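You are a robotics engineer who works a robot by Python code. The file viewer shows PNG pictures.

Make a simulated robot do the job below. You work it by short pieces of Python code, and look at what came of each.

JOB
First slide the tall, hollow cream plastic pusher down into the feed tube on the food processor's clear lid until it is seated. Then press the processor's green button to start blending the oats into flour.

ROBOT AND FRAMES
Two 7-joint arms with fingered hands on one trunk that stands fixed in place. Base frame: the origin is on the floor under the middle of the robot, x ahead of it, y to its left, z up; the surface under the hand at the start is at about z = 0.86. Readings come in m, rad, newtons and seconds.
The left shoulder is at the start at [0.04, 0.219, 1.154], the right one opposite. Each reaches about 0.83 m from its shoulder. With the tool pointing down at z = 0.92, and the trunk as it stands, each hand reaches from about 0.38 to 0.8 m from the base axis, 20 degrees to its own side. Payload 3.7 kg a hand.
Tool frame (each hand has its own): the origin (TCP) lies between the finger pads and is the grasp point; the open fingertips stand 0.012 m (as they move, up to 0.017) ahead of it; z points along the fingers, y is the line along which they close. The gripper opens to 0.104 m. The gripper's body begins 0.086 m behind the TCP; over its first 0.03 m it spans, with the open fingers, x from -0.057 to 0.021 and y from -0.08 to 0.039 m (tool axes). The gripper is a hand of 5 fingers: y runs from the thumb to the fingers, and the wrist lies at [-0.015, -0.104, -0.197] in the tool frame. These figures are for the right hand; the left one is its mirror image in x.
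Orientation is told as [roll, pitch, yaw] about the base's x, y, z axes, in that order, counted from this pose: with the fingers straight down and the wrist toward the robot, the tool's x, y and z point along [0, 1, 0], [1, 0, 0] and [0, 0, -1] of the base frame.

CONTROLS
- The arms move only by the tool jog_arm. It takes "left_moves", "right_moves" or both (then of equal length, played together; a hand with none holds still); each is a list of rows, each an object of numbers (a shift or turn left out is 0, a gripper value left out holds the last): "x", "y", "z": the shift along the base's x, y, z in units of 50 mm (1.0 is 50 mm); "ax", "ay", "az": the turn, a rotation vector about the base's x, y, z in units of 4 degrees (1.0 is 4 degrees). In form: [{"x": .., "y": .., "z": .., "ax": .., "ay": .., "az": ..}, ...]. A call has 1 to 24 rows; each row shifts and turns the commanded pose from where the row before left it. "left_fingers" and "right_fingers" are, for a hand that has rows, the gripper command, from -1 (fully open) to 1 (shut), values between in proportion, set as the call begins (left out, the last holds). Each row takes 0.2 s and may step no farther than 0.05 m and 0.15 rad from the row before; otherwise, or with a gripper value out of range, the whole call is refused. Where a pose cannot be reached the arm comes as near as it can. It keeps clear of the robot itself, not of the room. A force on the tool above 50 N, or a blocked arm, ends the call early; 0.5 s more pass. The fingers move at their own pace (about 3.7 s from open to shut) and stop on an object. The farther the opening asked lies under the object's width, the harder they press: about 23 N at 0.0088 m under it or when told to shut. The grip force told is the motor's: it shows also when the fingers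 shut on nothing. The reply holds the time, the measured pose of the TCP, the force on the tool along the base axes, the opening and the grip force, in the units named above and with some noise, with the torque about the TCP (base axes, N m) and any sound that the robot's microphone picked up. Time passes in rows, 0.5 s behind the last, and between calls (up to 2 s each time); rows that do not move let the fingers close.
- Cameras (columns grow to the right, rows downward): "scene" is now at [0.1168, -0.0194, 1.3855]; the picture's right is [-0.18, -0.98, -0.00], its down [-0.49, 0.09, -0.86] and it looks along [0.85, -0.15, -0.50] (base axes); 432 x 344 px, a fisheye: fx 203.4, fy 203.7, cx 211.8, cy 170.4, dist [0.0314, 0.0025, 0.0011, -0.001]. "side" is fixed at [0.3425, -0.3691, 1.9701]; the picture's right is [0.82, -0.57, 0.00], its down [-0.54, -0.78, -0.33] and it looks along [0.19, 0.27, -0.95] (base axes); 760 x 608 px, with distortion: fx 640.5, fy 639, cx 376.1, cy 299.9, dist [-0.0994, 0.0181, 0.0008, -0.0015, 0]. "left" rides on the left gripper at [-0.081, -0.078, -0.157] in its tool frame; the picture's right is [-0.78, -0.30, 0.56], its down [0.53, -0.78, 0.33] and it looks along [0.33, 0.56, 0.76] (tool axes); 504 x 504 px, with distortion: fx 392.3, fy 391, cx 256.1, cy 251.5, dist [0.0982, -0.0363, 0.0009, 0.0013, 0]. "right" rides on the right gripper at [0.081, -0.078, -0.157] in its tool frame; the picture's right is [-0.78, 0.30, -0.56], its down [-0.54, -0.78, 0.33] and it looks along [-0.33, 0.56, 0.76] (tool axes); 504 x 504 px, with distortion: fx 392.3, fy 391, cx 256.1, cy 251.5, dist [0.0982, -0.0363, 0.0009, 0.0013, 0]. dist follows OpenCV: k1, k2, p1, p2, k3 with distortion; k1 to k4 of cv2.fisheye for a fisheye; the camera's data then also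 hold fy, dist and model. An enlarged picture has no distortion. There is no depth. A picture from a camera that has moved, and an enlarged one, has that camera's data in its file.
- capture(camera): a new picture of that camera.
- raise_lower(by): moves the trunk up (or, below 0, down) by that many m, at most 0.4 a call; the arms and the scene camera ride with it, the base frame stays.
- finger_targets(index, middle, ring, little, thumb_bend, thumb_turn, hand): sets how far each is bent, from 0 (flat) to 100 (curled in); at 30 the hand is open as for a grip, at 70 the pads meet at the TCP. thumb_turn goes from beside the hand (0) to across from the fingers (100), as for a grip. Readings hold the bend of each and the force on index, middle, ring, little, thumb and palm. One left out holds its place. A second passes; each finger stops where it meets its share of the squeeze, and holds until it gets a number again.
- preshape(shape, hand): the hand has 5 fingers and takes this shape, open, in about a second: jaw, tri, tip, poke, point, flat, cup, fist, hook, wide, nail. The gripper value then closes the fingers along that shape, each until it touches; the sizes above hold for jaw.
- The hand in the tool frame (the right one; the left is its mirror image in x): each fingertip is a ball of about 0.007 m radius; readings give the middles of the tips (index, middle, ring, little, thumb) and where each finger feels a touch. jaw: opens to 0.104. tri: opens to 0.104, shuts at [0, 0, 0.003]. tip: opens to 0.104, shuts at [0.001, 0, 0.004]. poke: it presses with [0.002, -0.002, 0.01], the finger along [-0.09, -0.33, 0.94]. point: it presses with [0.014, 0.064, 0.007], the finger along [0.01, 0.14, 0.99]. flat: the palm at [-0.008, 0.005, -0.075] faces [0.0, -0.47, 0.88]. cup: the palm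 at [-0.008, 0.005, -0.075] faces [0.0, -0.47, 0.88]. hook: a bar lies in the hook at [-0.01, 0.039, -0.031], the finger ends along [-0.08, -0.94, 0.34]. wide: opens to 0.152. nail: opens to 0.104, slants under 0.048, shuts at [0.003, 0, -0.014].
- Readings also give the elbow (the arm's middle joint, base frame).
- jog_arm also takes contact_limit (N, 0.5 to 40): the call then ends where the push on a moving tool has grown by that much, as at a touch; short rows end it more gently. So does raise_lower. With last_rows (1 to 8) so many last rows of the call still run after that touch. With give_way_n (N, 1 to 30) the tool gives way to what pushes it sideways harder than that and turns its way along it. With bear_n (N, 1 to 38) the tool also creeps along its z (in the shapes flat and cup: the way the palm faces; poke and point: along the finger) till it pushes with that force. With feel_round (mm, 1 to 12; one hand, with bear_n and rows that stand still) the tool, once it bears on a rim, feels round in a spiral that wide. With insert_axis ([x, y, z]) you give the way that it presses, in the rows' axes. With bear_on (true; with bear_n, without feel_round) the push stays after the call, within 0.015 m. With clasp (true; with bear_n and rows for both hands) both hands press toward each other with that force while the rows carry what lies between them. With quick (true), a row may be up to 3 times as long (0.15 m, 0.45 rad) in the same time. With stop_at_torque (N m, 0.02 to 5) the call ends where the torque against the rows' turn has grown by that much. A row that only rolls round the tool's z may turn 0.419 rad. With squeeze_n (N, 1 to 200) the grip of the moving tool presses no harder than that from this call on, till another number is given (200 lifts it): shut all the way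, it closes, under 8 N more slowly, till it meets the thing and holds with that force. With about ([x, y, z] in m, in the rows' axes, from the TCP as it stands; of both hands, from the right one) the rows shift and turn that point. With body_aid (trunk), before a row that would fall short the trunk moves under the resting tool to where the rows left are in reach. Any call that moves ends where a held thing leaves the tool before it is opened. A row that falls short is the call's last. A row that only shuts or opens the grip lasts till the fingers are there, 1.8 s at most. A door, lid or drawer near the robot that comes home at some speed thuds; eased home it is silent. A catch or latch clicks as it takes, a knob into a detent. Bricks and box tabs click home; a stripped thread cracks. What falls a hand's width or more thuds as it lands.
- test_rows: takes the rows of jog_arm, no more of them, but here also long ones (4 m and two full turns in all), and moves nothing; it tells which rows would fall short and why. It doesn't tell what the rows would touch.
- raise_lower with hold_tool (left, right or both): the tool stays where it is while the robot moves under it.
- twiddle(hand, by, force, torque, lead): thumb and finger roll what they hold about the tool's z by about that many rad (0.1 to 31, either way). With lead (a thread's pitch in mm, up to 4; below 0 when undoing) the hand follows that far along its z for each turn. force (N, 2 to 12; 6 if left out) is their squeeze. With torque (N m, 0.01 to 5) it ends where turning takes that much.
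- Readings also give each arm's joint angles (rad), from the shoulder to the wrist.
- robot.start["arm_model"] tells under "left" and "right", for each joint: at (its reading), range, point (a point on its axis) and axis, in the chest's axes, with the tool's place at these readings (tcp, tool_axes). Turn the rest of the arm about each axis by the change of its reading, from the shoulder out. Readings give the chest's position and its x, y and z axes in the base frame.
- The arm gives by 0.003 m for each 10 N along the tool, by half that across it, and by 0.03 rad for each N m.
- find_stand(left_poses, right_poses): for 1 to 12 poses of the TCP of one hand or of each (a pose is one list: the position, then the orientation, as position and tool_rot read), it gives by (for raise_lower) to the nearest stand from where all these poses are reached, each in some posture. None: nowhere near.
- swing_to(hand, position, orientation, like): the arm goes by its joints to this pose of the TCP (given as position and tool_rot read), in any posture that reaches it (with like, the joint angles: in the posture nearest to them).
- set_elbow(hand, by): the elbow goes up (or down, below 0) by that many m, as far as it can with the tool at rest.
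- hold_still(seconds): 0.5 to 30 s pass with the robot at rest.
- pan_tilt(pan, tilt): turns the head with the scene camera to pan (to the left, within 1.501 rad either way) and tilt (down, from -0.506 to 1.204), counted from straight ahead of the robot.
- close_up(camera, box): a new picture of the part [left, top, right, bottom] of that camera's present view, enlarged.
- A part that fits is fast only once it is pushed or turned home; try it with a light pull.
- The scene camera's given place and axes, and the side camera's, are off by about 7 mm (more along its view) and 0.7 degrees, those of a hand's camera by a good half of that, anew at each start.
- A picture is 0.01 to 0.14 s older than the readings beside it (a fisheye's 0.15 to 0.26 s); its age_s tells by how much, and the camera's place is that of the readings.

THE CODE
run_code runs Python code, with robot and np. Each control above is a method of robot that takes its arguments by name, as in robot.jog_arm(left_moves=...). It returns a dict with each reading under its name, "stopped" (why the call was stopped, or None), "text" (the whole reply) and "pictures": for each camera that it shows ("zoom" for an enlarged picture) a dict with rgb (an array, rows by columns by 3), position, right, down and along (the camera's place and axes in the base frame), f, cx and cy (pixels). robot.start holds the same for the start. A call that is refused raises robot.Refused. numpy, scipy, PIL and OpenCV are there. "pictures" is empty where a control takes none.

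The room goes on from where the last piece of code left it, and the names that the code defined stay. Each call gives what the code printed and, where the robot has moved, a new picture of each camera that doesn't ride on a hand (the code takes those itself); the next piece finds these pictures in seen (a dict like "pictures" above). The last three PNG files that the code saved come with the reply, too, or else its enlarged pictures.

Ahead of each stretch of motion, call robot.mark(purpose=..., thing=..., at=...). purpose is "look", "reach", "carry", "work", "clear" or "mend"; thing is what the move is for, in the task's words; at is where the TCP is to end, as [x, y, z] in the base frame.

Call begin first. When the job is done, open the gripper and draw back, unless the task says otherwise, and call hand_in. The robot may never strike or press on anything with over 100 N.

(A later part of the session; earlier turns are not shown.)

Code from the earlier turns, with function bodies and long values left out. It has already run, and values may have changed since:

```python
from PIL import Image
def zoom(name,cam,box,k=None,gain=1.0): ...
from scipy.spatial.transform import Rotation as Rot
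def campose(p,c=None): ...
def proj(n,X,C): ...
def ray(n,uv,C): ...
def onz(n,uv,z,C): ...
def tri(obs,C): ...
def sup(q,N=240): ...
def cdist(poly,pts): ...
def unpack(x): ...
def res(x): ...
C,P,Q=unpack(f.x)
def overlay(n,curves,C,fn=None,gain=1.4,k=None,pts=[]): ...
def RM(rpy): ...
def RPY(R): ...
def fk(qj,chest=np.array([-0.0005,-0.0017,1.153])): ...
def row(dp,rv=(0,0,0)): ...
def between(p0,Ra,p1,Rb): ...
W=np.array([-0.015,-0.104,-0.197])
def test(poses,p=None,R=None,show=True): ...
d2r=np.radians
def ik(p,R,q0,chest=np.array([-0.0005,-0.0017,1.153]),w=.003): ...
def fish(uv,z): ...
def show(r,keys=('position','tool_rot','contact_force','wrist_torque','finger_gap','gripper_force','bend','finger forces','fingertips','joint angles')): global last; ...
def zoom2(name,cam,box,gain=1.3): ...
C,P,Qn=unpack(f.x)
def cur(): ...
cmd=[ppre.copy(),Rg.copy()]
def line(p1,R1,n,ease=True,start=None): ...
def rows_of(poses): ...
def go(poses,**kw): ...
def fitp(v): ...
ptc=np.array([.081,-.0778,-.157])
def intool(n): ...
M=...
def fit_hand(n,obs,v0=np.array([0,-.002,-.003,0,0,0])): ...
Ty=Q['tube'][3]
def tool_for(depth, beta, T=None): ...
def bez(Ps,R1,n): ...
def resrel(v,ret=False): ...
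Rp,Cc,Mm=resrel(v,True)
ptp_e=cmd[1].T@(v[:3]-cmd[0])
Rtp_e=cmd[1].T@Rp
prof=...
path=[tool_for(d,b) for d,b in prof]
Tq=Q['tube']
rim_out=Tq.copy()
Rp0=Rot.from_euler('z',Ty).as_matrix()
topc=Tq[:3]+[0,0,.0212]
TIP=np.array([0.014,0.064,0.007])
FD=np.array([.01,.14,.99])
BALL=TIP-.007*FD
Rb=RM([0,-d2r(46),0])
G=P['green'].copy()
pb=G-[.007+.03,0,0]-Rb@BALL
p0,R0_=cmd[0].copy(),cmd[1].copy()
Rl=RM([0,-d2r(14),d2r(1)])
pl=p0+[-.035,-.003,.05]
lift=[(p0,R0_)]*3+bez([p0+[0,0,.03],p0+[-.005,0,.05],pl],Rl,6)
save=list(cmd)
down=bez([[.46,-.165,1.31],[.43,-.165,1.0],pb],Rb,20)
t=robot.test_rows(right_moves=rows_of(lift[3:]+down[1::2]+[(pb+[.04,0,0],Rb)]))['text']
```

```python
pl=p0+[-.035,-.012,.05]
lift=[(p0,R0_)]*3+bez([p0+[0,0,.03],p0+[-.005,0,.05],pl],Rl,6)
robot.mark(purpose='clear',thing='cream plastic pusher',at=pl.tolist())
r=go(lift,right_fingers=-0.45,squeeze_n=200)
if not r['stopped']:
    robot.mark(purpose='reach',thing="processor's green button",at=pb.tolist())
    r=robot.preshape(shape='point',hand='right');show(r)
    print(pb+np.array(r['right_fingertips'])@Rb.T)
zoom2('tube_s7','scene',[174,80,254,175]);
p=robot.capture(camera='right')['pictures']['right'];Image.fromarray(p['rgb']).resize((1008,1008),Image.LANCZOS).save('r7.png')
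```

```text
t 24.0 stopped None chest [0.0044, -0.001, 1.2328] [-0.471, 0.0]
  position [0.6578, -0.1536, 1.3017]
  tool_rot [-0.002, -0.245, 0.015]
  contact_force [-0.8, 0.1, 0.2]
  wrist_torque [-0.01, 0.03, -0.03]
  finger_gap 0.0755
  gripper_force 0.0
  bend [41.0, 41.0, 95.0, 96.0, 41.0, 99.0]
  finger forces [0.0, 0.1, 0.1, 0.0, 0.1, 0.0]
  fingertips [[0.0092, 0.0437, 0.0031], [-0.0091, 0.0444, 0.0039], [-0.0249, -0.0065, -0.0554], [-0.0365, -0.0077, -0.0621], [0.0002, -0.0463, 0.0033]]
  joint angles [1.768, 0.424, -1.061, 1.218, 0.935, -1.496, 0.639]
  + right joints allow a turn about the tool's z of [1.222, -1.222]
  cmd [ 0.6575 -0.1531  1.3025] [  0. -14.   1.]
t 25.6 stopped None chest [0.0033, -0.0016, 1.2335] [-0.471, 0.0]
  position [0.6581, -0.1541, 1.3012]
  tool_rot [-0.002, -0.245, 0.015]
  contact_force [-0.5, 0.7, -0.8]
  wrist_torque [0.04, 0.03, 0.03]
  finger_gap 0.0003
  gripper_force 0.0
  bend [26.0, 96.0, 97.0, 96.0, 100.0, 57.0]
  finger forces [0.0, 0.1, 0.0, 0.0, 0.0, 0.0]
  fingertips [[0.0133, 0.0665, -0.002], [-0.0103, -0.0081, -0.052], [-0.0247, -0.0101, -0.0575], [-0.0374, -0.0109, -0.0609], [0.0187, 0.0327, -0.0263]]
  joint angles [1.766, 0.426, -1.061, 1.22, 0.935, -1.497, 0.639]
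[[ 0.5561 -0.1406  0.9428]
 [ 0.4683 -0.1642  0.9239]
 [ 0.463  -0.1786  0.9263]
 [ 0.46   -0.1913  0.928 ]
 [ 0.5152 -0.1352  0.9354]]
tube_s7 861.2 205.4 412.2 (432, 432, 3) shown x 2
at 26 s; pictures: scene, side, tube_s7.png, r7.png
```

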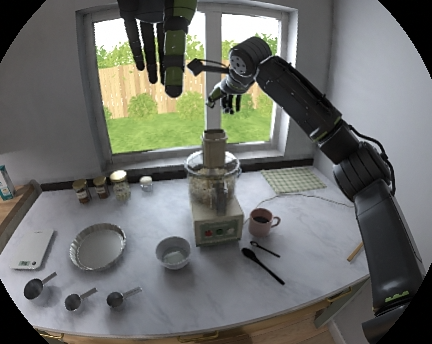

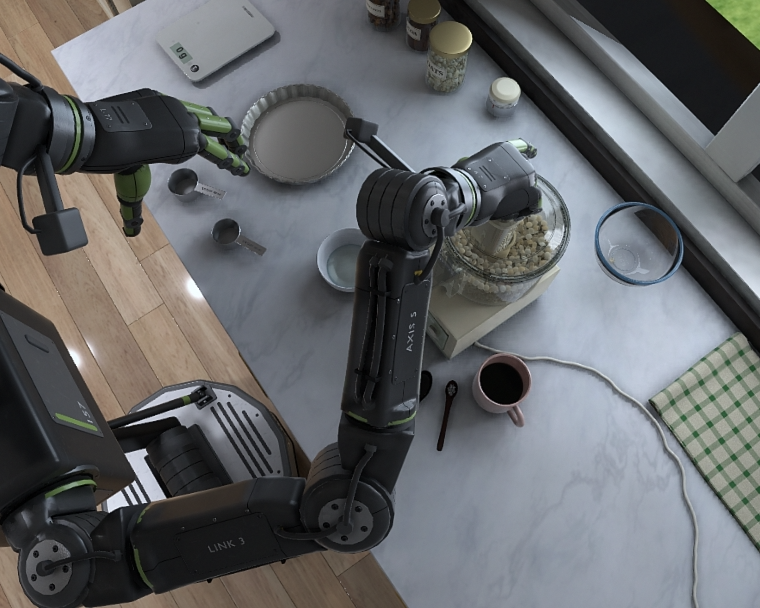

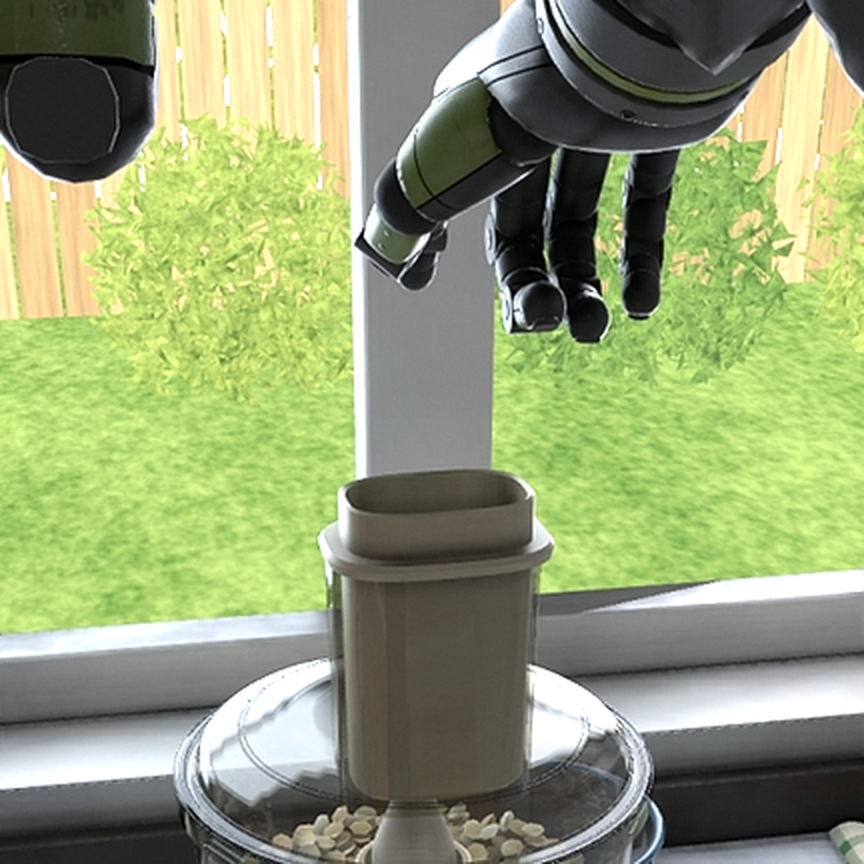

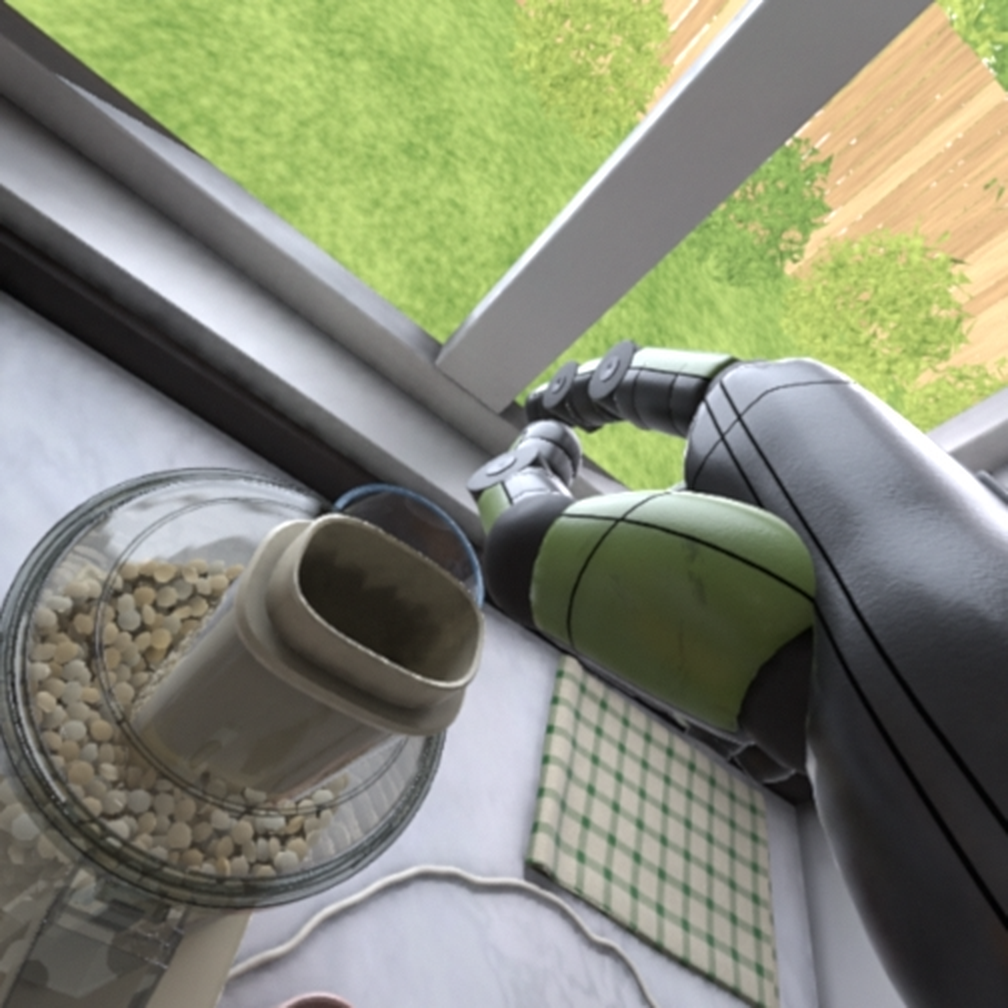

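```python
BALL=np.array([.0133,.066,-.0015]);G=np.array([.5922,-.140,.938])
pb=G-[.037,0,0]-Rb@BALL
down=bez([[.46,-.26,1.29],[.43,-.17,.99],pb],Rb,20)
Ltips=np.array(last['left_position'])+np.array(last['left_fingertips'])@RM(last['left_tool_rot']).T
print('cam to left tips',min(np.linalg.norm(Ltips-(p+R@ptc),axis=1).min() for p,R in down))
print(np.array([p+R@BALL for p,R in down]))
print(max(np.linalg.norm([w['x'],w['y'],w['z']]) for w in rows_of(down)))
t=robot.test_rows(right_moves=rows_of(down+[(pb+[.04,0,0],Rb)]))['text'];print(t)
if t.startswith('every'):
    robot.mark(purpose='reach',thing="processor's green button",at=pb.tolist())
    r=go(down);print(r['right_elbow'])
    zoom2('btn_r8','right',[170,110,350,290],gain=1.3)
    pn,Rn=cur();tip=pn+Rn@np.array(last['right_fingertips'][0]);print('tip',tip)
    overlay('btn_r8',[tip+np.outer(np.linspace(0,.037,19),[1,0,0])],C,pts=[P['green'],P['red'],P['white']],fn='btn_r8.png',gain=1.3)
    zoom2('btn_d8','side',[360,270,460,350],gain=1.5)
    overlay('btn_d8',[tip+np.outer(np.linspace(0,.037,19),[1,0,0])],C,pts=[P['green'],P['red'],P['white']],fn='btn_d8.png',gain=1.6)
    zoom2('btn_s8','scene',[189,210,249,270],gain=1.5)
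    overlay('btn_s8',[tip+np.outer(np.linspace(0,.037,19),[1,0,0])],C,pts=[P['green'],P['red'],P['white']],fn='btn_s8.png',gain=1.6)
```

```text
cam to left tips 0.08868596395654309
[[ 0.709  -0.1449  1.3195]
 [ 0.6923 -0.1532  1.3178]
 [ 0.672  -0.1625  1.3134]
 [ 0.6495 -0.1716  1.3055]
 [ 0.6263 -0.1796  1.2932]
 [ 0.6036 -0.1857  1.2759]
 [ 0.5824 -0.1895  1.2537]
 [ 0.5637 -0.1906  1.2269]
 [ 0.5481 -0.1893  1.1964]
 [ 0.536  -0.1857  1.1633]
 [ 0.5276 -0.1805  1.1289]
 [ 0.5229 -0.1742  1.0948]
 [ 0.5216 -0.1675  1.0621]
 [ 0.5231 -0.1608  1.0323]
 [ 0.527  -0.1548  1.006 ]
 [ 0.5326 -0.1498  0.984 ]
 [ 0.539  -0.1458  0.9664]
 [ 0.5454 -0.1429  0.9531]
 [ 0.551  -0.1411  0.9438]
 [ 0.5552 -0.14    0.938 ]]
0.7501412697744805
every row is in reach
right fingertips at the last pose, as now bent (base frame): [[0.595, -0.139, 0.939], [0.508, -0.163, 0.92], [0.503, -0.178, 0.922], [0.499, -0.19, 0.924], [0.554, -0.134, 0.932]]
t 30.7 stopped None chest [0.0017, -0.0018, 1.2336] [-0.471, 0.0]
  position [0.5105, -0.1534, 0.89]
  tool_rot [-0.006, -0.805, 0.004]
  contact_force [-1.0, -0.2, -0.4]
  wrist_torque [0.02, 0.02, 0.0]
  finger_gap 0.0961
  gripper_force 0.1
  bend [29.0, 100.0, 100.0, 100.0, 98.0, 88.0]
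  finger forces [0.1, 0.0, 0.0, 0.0, 0.0, 0.0]
  fingertips [[0.0143, 0.0625, -0.0009], [-0.0101, -0.0072, -0.0581], [-0.025, -0.0103, -0.0622], [-0.037, -0.0092, -0.0669], [0.017, 0.0295, -0.0267]]
  joint angles [0.672, 0.771, -1.492, 1.92, -0.784, -1.223, 1.819]
  + right joints allow a turn about the tool's z of [2.793, -1.92]
  cmd [ 0.5104 -0.1533  0.8895] [  0. -46.  -0.]
[0.1905, -0.4274, 1.0484]
btn_r8 1104.4 241.3 395.3 (504, 504, 3) shown x 2
tip [ 0.5532 -0.1389  0.9356]
btn_d8 4836.6 122.9 226.8 (607, 760, 3) shown x 1
btn_s8 1281.6 165.7 -252.1 (432, 432, 3) shown x 2
at 31 s; pictures: scene, side, btn_r8.png, btn_d8.png, btn_s8.png
```

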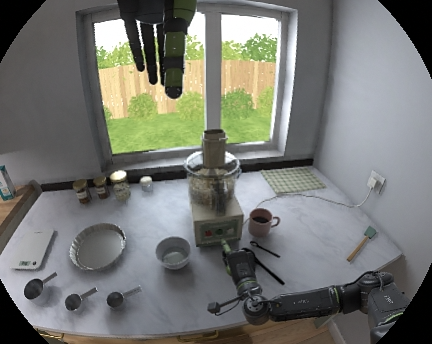

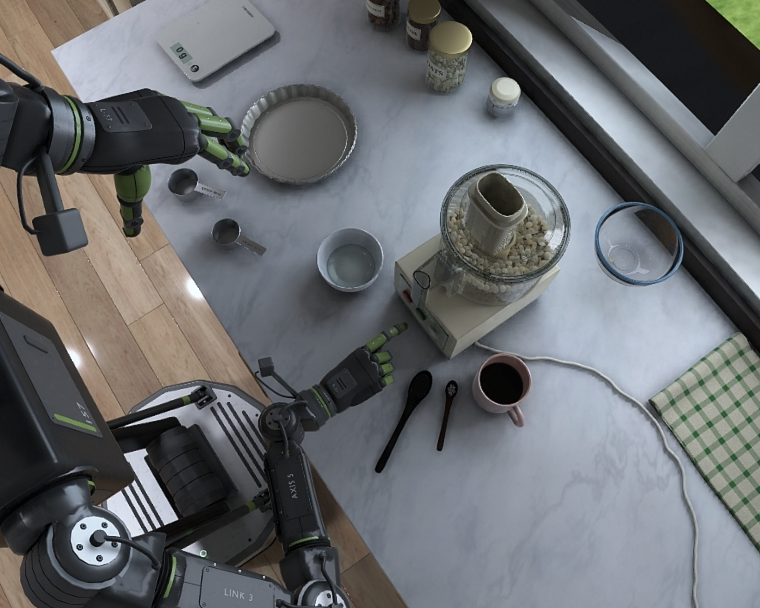

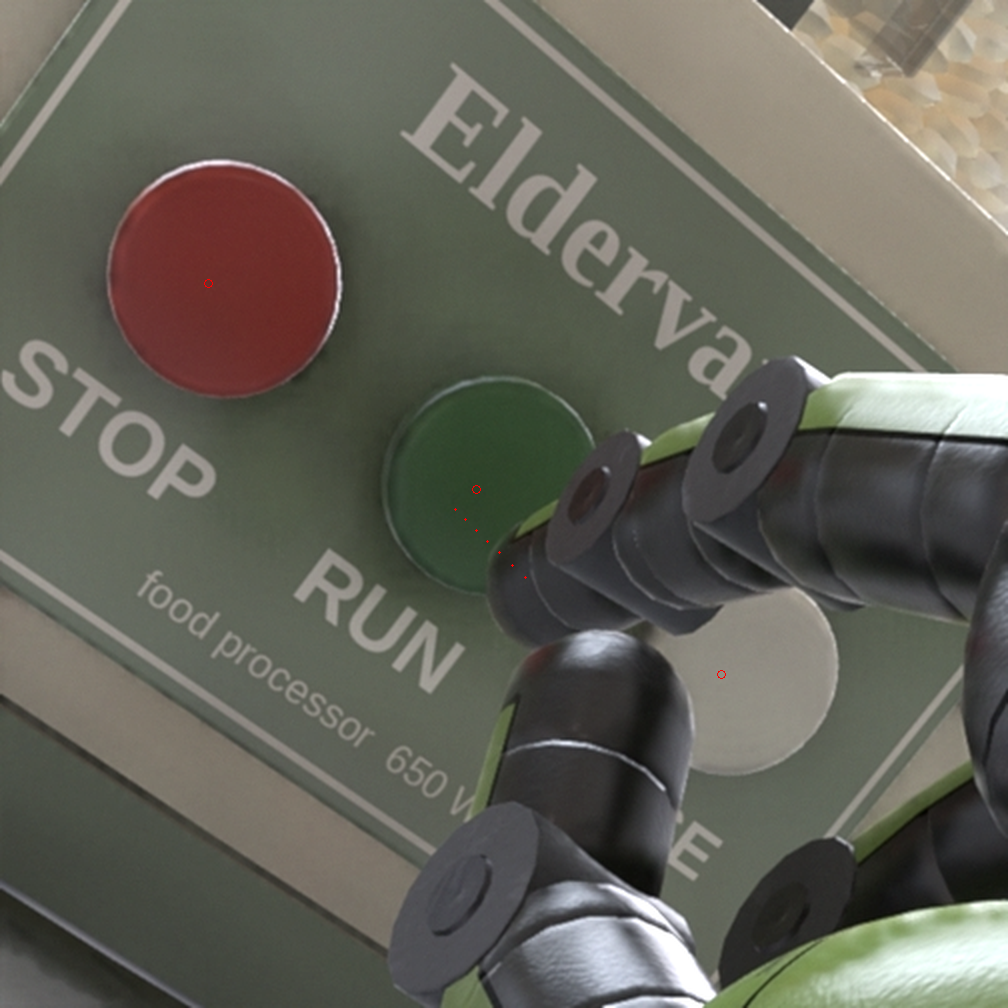

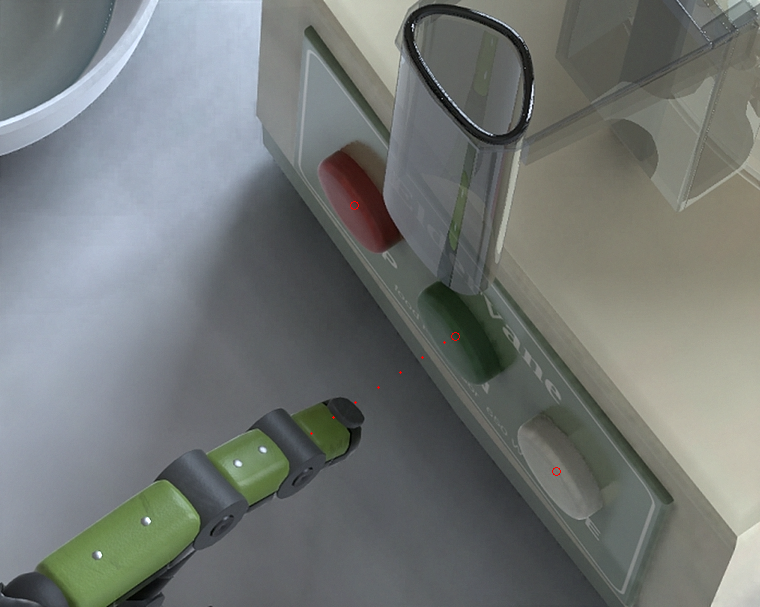

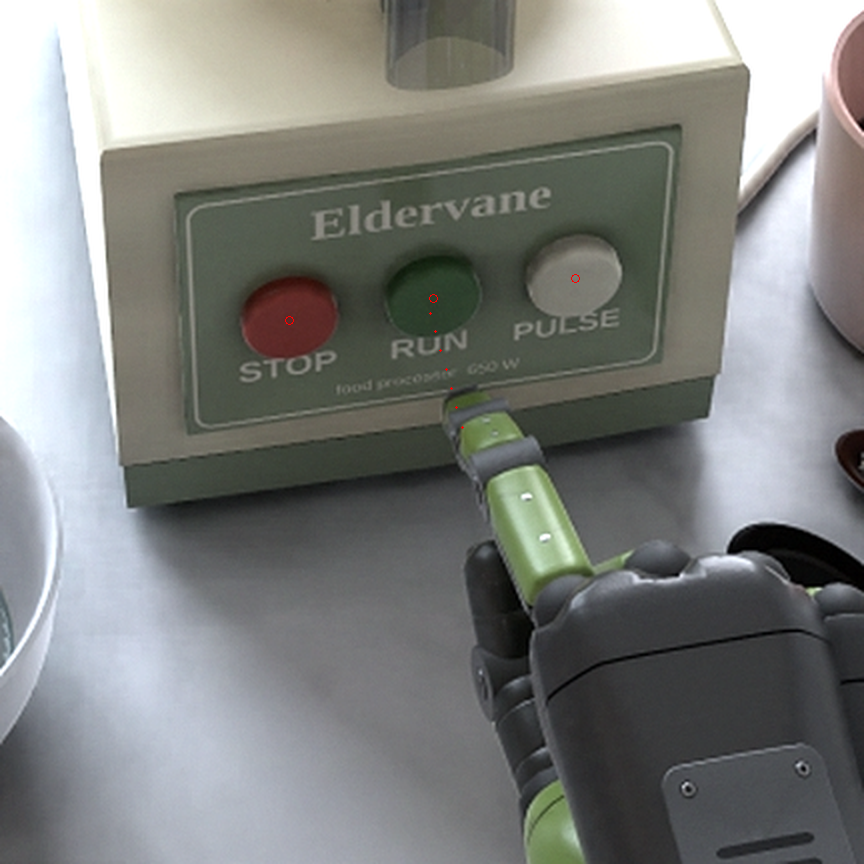

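```python
zoom2('bowl_before','side',[430,160,580,310],gain=1.2)
dx=[.005,.010,.015,.020,.025,.029,.0315,.0335,.035,.0365,.038,.0395,.041]
path=[(pb+[d,0,.002*min(1,d/.02)],Rb) for d in dx]
path+=[(path[-1][0]-[.008,0,0],Rb),(path[-1][0]-[.028,0,0],Rb)]
robot.mark(purpose='work',thing="processor's green button",at=(pb+[.037,0,.002]).tolist())
r=go(path,contact_limit=8,last_rows=2)
print(r['text'])
zoom2('bowl_after','side',[430,160,580,310],gain=1.2)
zoom2('btn_r9','right',[170,60,400,290],gain=1.3);
```

```text
bowl_before 2543.0 -139.0 566.1 (607, 760, 3) shown x 1
t 34.1 stopped None chest [0.0017, -0.0018, 1.2336] [-0.472, 0.0]
  position [0.5134, -0.1531, 0.8931]
  tool_rot [-0.006, -0.805, 0.004]
  contact_force [0.0, 0.1, -0.1]
  wrist_torque [-0.01, 0.02, 0.0]
  finger_gap 0.0
  gripper_force 0.0
  bend [29.0, 100.0, 100.0, 100.0, 98.0, 88.0]
  finger forces [0.0, 0.0, 0.0, 0.0, 0.1, 0.0]
  fingertips [[0.014, 0.062, -0.0003], [-0.0101, -0.0072, -0.0581], [-0.025, -0.0103, -0.0622], [-0.037, -0.0092, -0.0669], [0.017, 0.0295, -0.0267]]
  joint angles [0.656, 0.766, -1.461, 1.922, -0.778, -1.211, 1.798]
  + right joints allow a turn about the tool's z of [2.793, -1.92]
  + a touch in row 9; it went on from row 14 
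  + heard click
  cmd [ 0.5234 -0.1533  0.8915] [  0. -46.   0.]
time: 34.1
left_position: [0.3593, -0.0287, 1.4343]
left_tool_rot: [0.002, 0.0, 0.0]
left_contact_force: [0.5, 0.1, -0.4]
left_wrist_torque: [-0.03, -0.05, -0.01]
left_finger_gap: 0.1037
left_gripper_force: 0.0
left_shape: jaw
left_bend: [30.0, 30.0, 30.0, 30.0, 30.0, 97.0]
left_finger forces: [0.0, 0.0, 0.0, 0.0, 0.0, 0.0]
left_fingertips: [[-0.0065, 0.0572, 0.0027], [0.0118, 0.0594, 0.0042], [0.0284, 0.0603, -0.0001], [0.0425, 0.0569, -0.0199], [0.0003, -0.0582, 0.002]]
left_joint angles: [2.501, 0.138, -1.342, 1.312, 1.787, -1.894, 1.241]
left_elbow: [0.2259, 0.2415, 1.4905]
right_position: [0.5134, -0.1531, 0.8931]
right_tool_rot: [-0.006, -0.805, 0.004]
right_contact_force: [0.0, 0.1, -0.1]
right_wrist_torque: [-0.01, 0.02, 0.0]
right_finger_gap: 0.0
right_gripper_force: 0.0
right_shape: point
right_bend: [29.0, 100.0, 100.0, 100.0, 98.0, 88.0]
right_finger forces: [0.0, 0.0, 0.0, 0.0, 0.1, 0.0]
right_fingertips: [[0.014, 0.062, -0.0003], [-0.0101, -0.0072, -0.0581], [-0.025, -0.0103, -0.0622], [-0.037, -0.0092, -0.0669], [0.017, 0.0295, -0.0267]]
right_joint angles: [0.656, 0.766, -1.461, 1.922, -0.778, -1.211, 1.798]
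right_elbow: [0.1903, -0.4244, 1.0475]
right joints allow a turn about the tool's z of: [2.793, -1.92]
a touch in row 9; it went on from row 14
trunk travel left (down, up): [-0.472, 0.0]
chest position: [0.0017, -0.0018, 1.2336]
chest axes: [[1.0, 0.0001, -0.0018], [-0.0001, 1.0, 0.0011], [0.0018, -0.0011, 1.0]]
head pan, tilt: [-0.18, 0.525]
heard: click
bowl_after 2543.0 -139.0 566.1 (607, 760, 3) shown x 1
btn_r9 869.1 189.8 417.8 (504, 504, 3) shown x 2
at 35 s; pictures: scene, side, bowl_before.png, bowl_after.png, btn_r9.png
```

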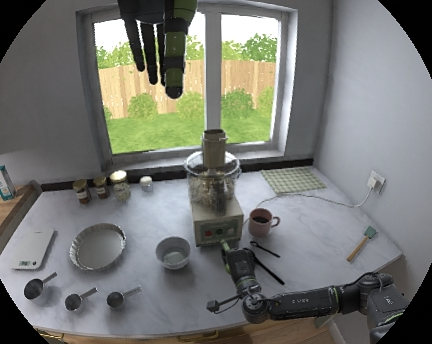

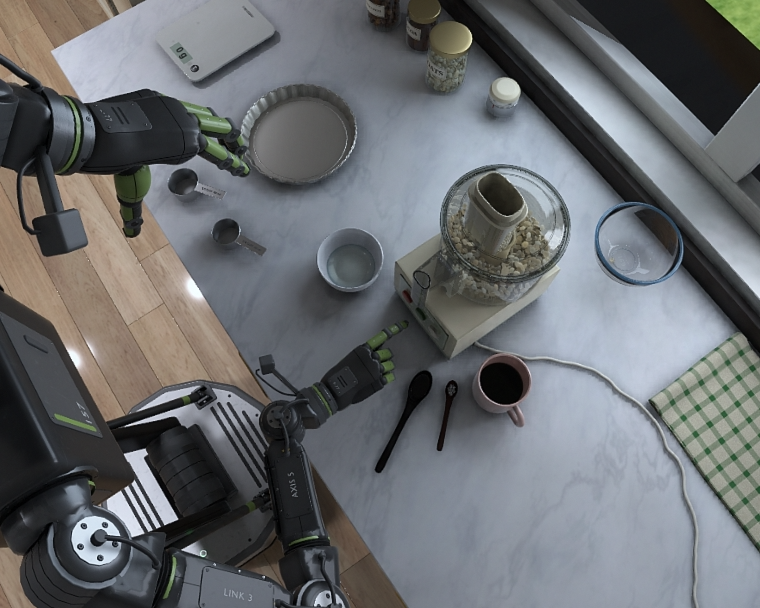

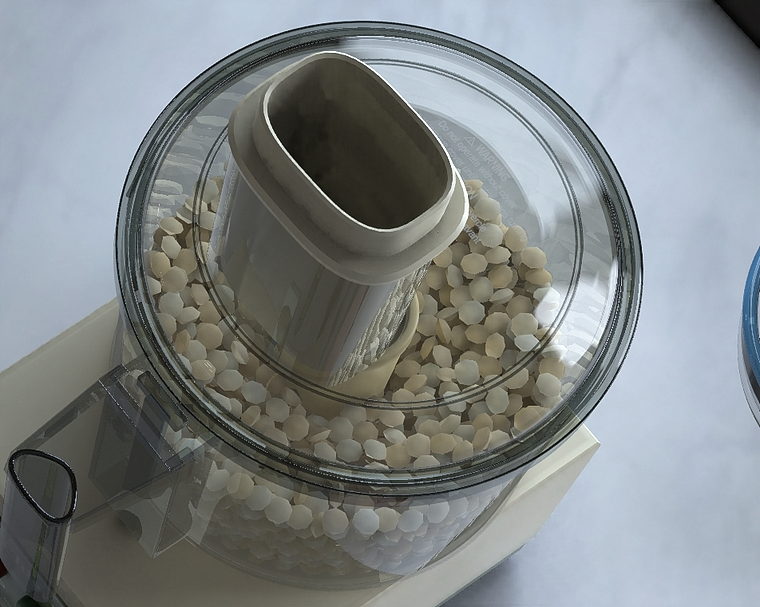

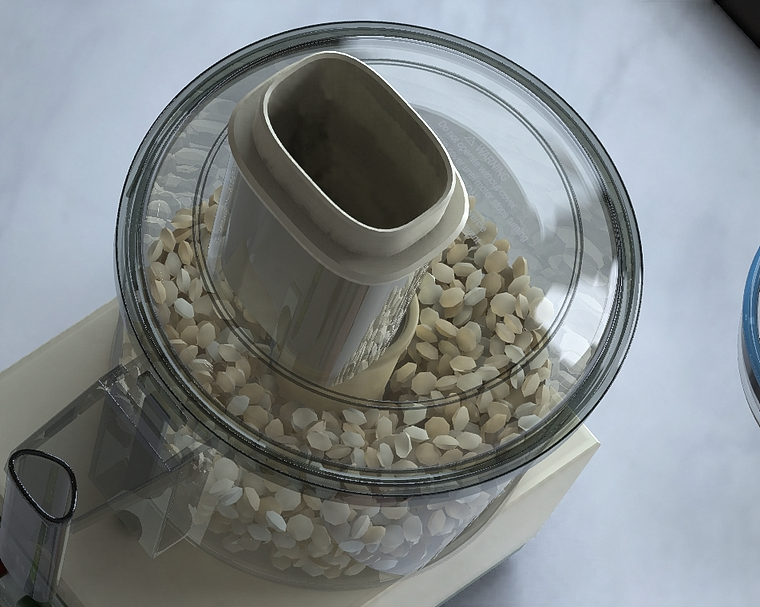

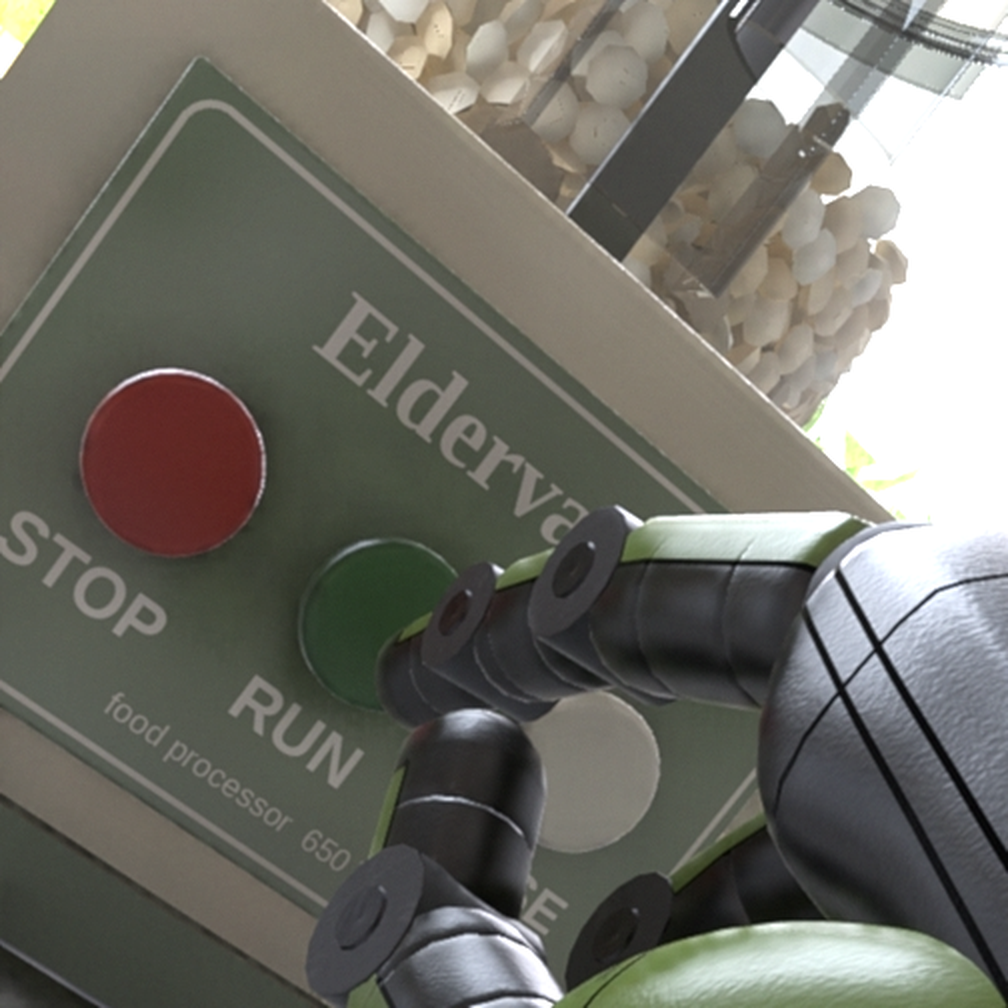

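```python
cmd[:]=cur()
pe=np.array([.43,-.24,1.08]);Re=RM([0,-d2r(32),0])
path=bez([cmd[0]+[-.05,-.01,.04],pe],Re,9)
t=robot.test_rows(right_moves=rows_of(path))['text'];print(t)
if t.startswith('every'):
    robot.mark(purpose='clear',thing="processor's green button",at=pe.tolist())
    r=go(path)
    a=zoom2('bowl_a','side',[430,160,580,310],gain=1.2)
    r=robot.preshape(shape='jaw',hand='right');show(r,keys=('position','finger_gap'))
    b=zoom2('bowl_b','side',[430,160,580,310],gain=1.2)
    zoom2('final_s','scene',[150,122,280,252],gain=1.3)
```

```text
right hand would fall short: row 7, 8, 9 (row 7: joint 4 at its end (1 is at the shoulder); short by 0.01 m and 0.0 rad; the last pose is in reach with the trunk moved by -0.2 m; with body_aid the robot looks for a place from which the rows are in reach)
right fingertips at the last pose, as now bent (base frame): [[0.481, -0.226, 1.111], [0.392, -0.25, 1.124], [0.387, -0.265, 1.126], [0.385, -0.277, 1.13], [0.44, -0.223, 1.117]]
at 38 s; pictures: scene, side
```

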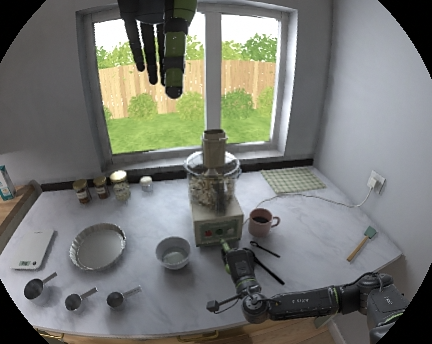

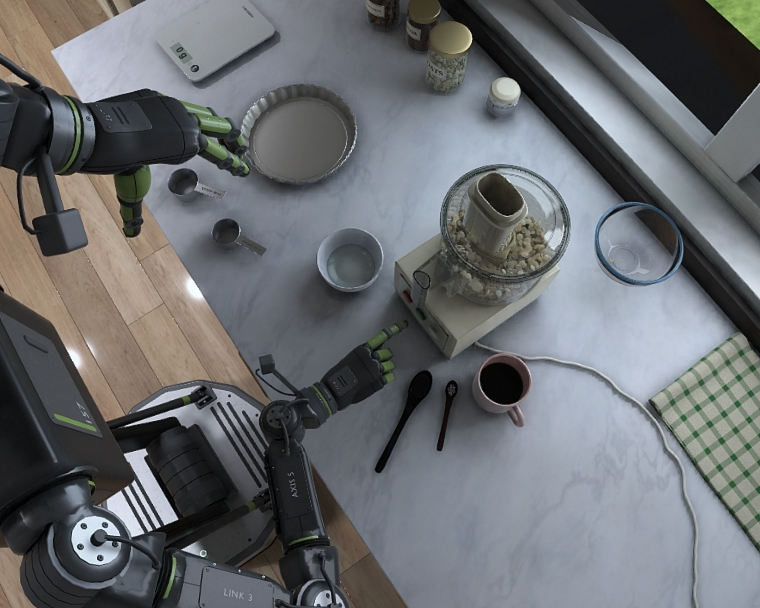

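```python
pe=np.array([.42,-.22,1.01]);Re=RM([0,-d2r(15),0])
path=bez([cmd[0]+[-.05,-.01,.035],pe],Re,9)
t=robot.test_rows(right_moves=rows_of(path))['text'];print(t)
if t.startswith('every'):
    robot.mark(purpose='clear',thing="processor's green button",at=pe.tolist())
    r=go(path)
    a=zoom2('bowl_a','side',[430,160,580,310],gain=1.2)
    r=robot.preshape(shape='jaw',hand='right');show(r,keys=('position','finger_gap'))
    b=zoom2('bowl_b','side',[430,160,580,310],gain=1.2)
    zoom2('final_s','scene',[150,122,280,252],gain=1.3)
```

```text
every row is in reach
right fingertips at the last pose, as now bent (base frame): [[0.479, -0.206, 1.024], [0.397, -0.23, 1.063], [0.393, -0.245, 1.067], [0.392, -0.257, 1.07], [0.441, -0.203, 1.042]]
t 42.9 stopped None chest [0.0023, -0.0024, 1.2344] [-0.472, 0.0]
  position [0.4186, -0.219, 1.0083]
  tool_rot [0.0, -0.26, -0.002]
  contact_force [0.5, 0.7, -0.5]
  wrist_torque [-0.03, 0.0, -0.02]
  finger_gap 0.0
  gripper_force 0.0
  bend [29.0, 100.0, 100.0, 100.0, 98.0, 88.0]
  finger forces [0.1, 0.0, 0.0, 0.0, 0.1, 0.0]
  fingertips [[0.0137, 0.063, 0.0003], [-0.0101, -0.0072, -0.0581], [-0.025, -0.0103, -0.0622], [-0.037, -0.0092, -0.0669], [0.017, 0.0295, -0.0267]]
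  joint angles [0.984, 1.183, -1.222, 2.492, 0.407, -1.36, 1.34]
  + right joints allow a turn about the tool's z of [1.396, -4.363]
  cmd [ 0.42 -0.22  1.01] [ -0. -15.   0.]
bowl_a 2543.0 -139.0 566.1 (607, 760, 3) shown x 1
t 44.4 stopped None chest [0.0023, -0.0024, 1.2344] [-0.472, 0.0]
  position [0.4186, -0.2191, 1.0081]
  finger_gap 0.0937
bowl_b 2543.0 -139.0 566.1 (607, 760, 3) shown x 1
final_s 621.5 204.3 157.8 (432, 432, 3) shown x 2
at 45 s; pictures: scene, side, bowl_a.png, bowl_b.png, final_s.png
```

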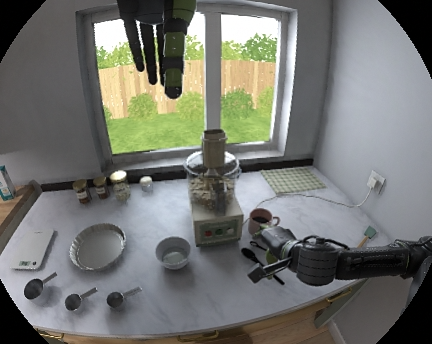

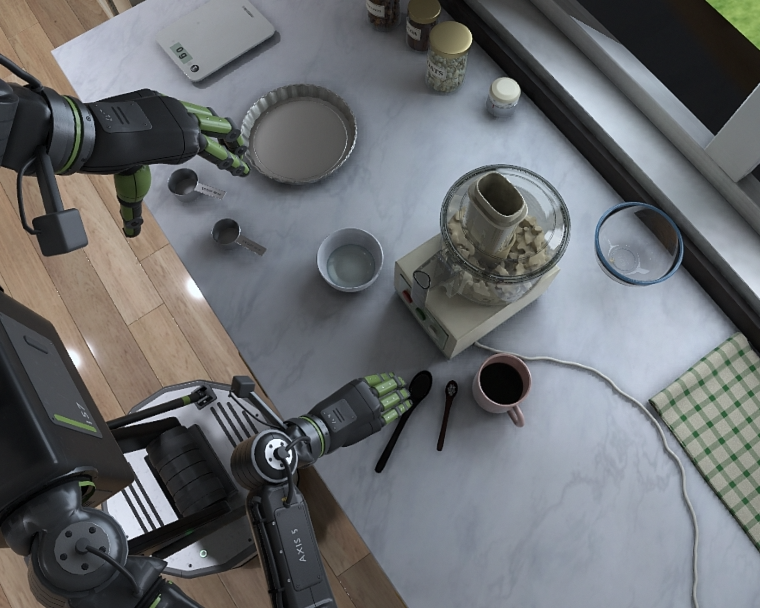

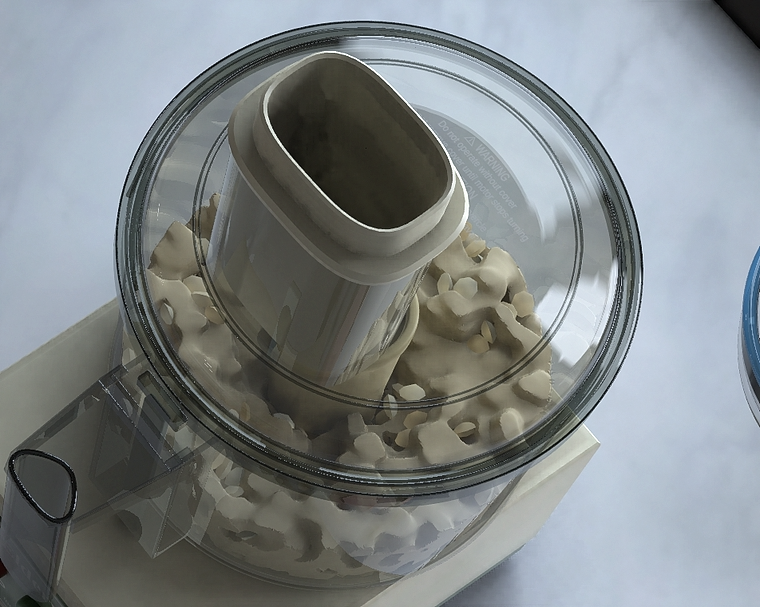

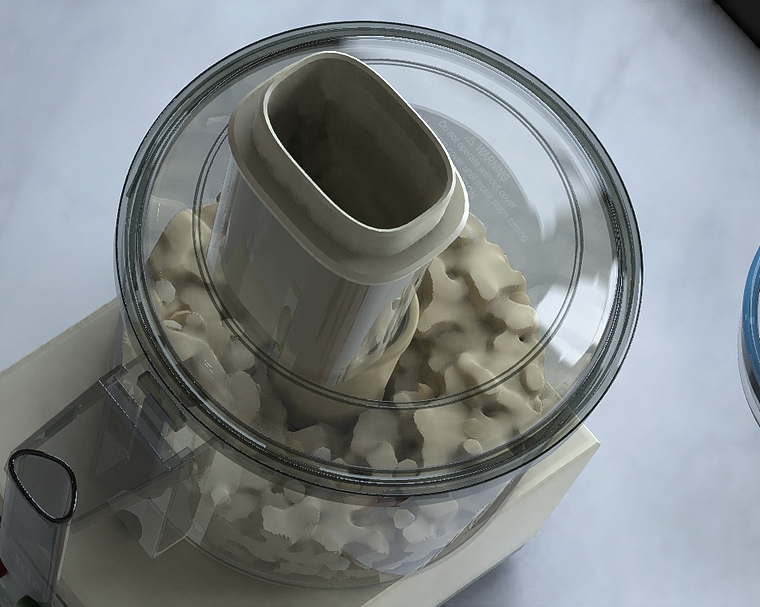

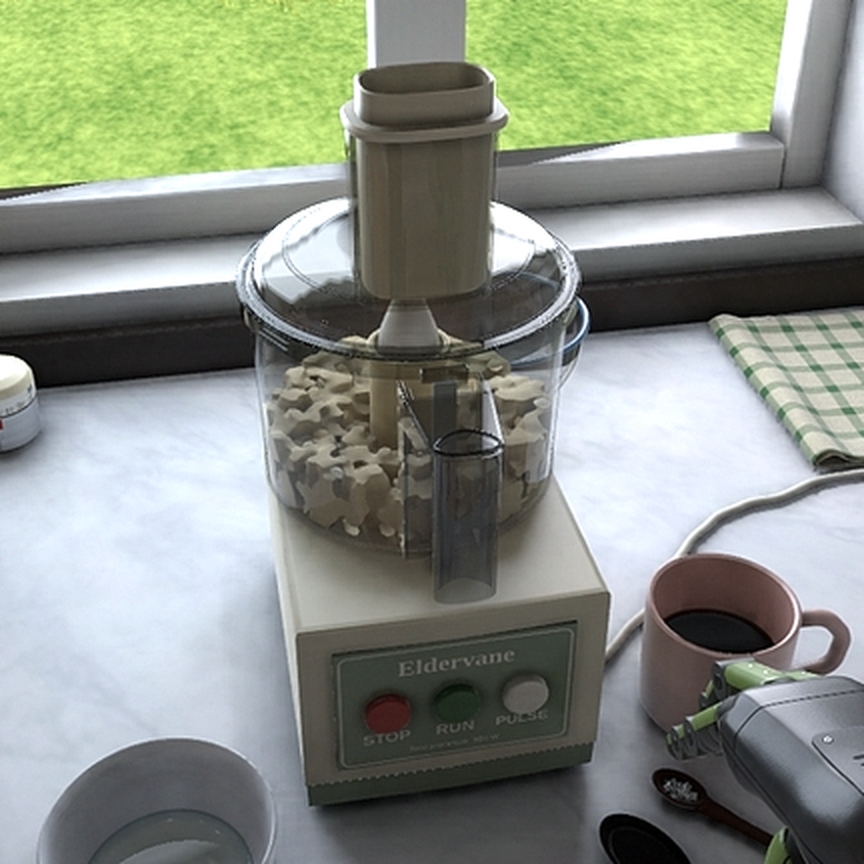

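Request:
hand_in()

```text
Handed in.
```

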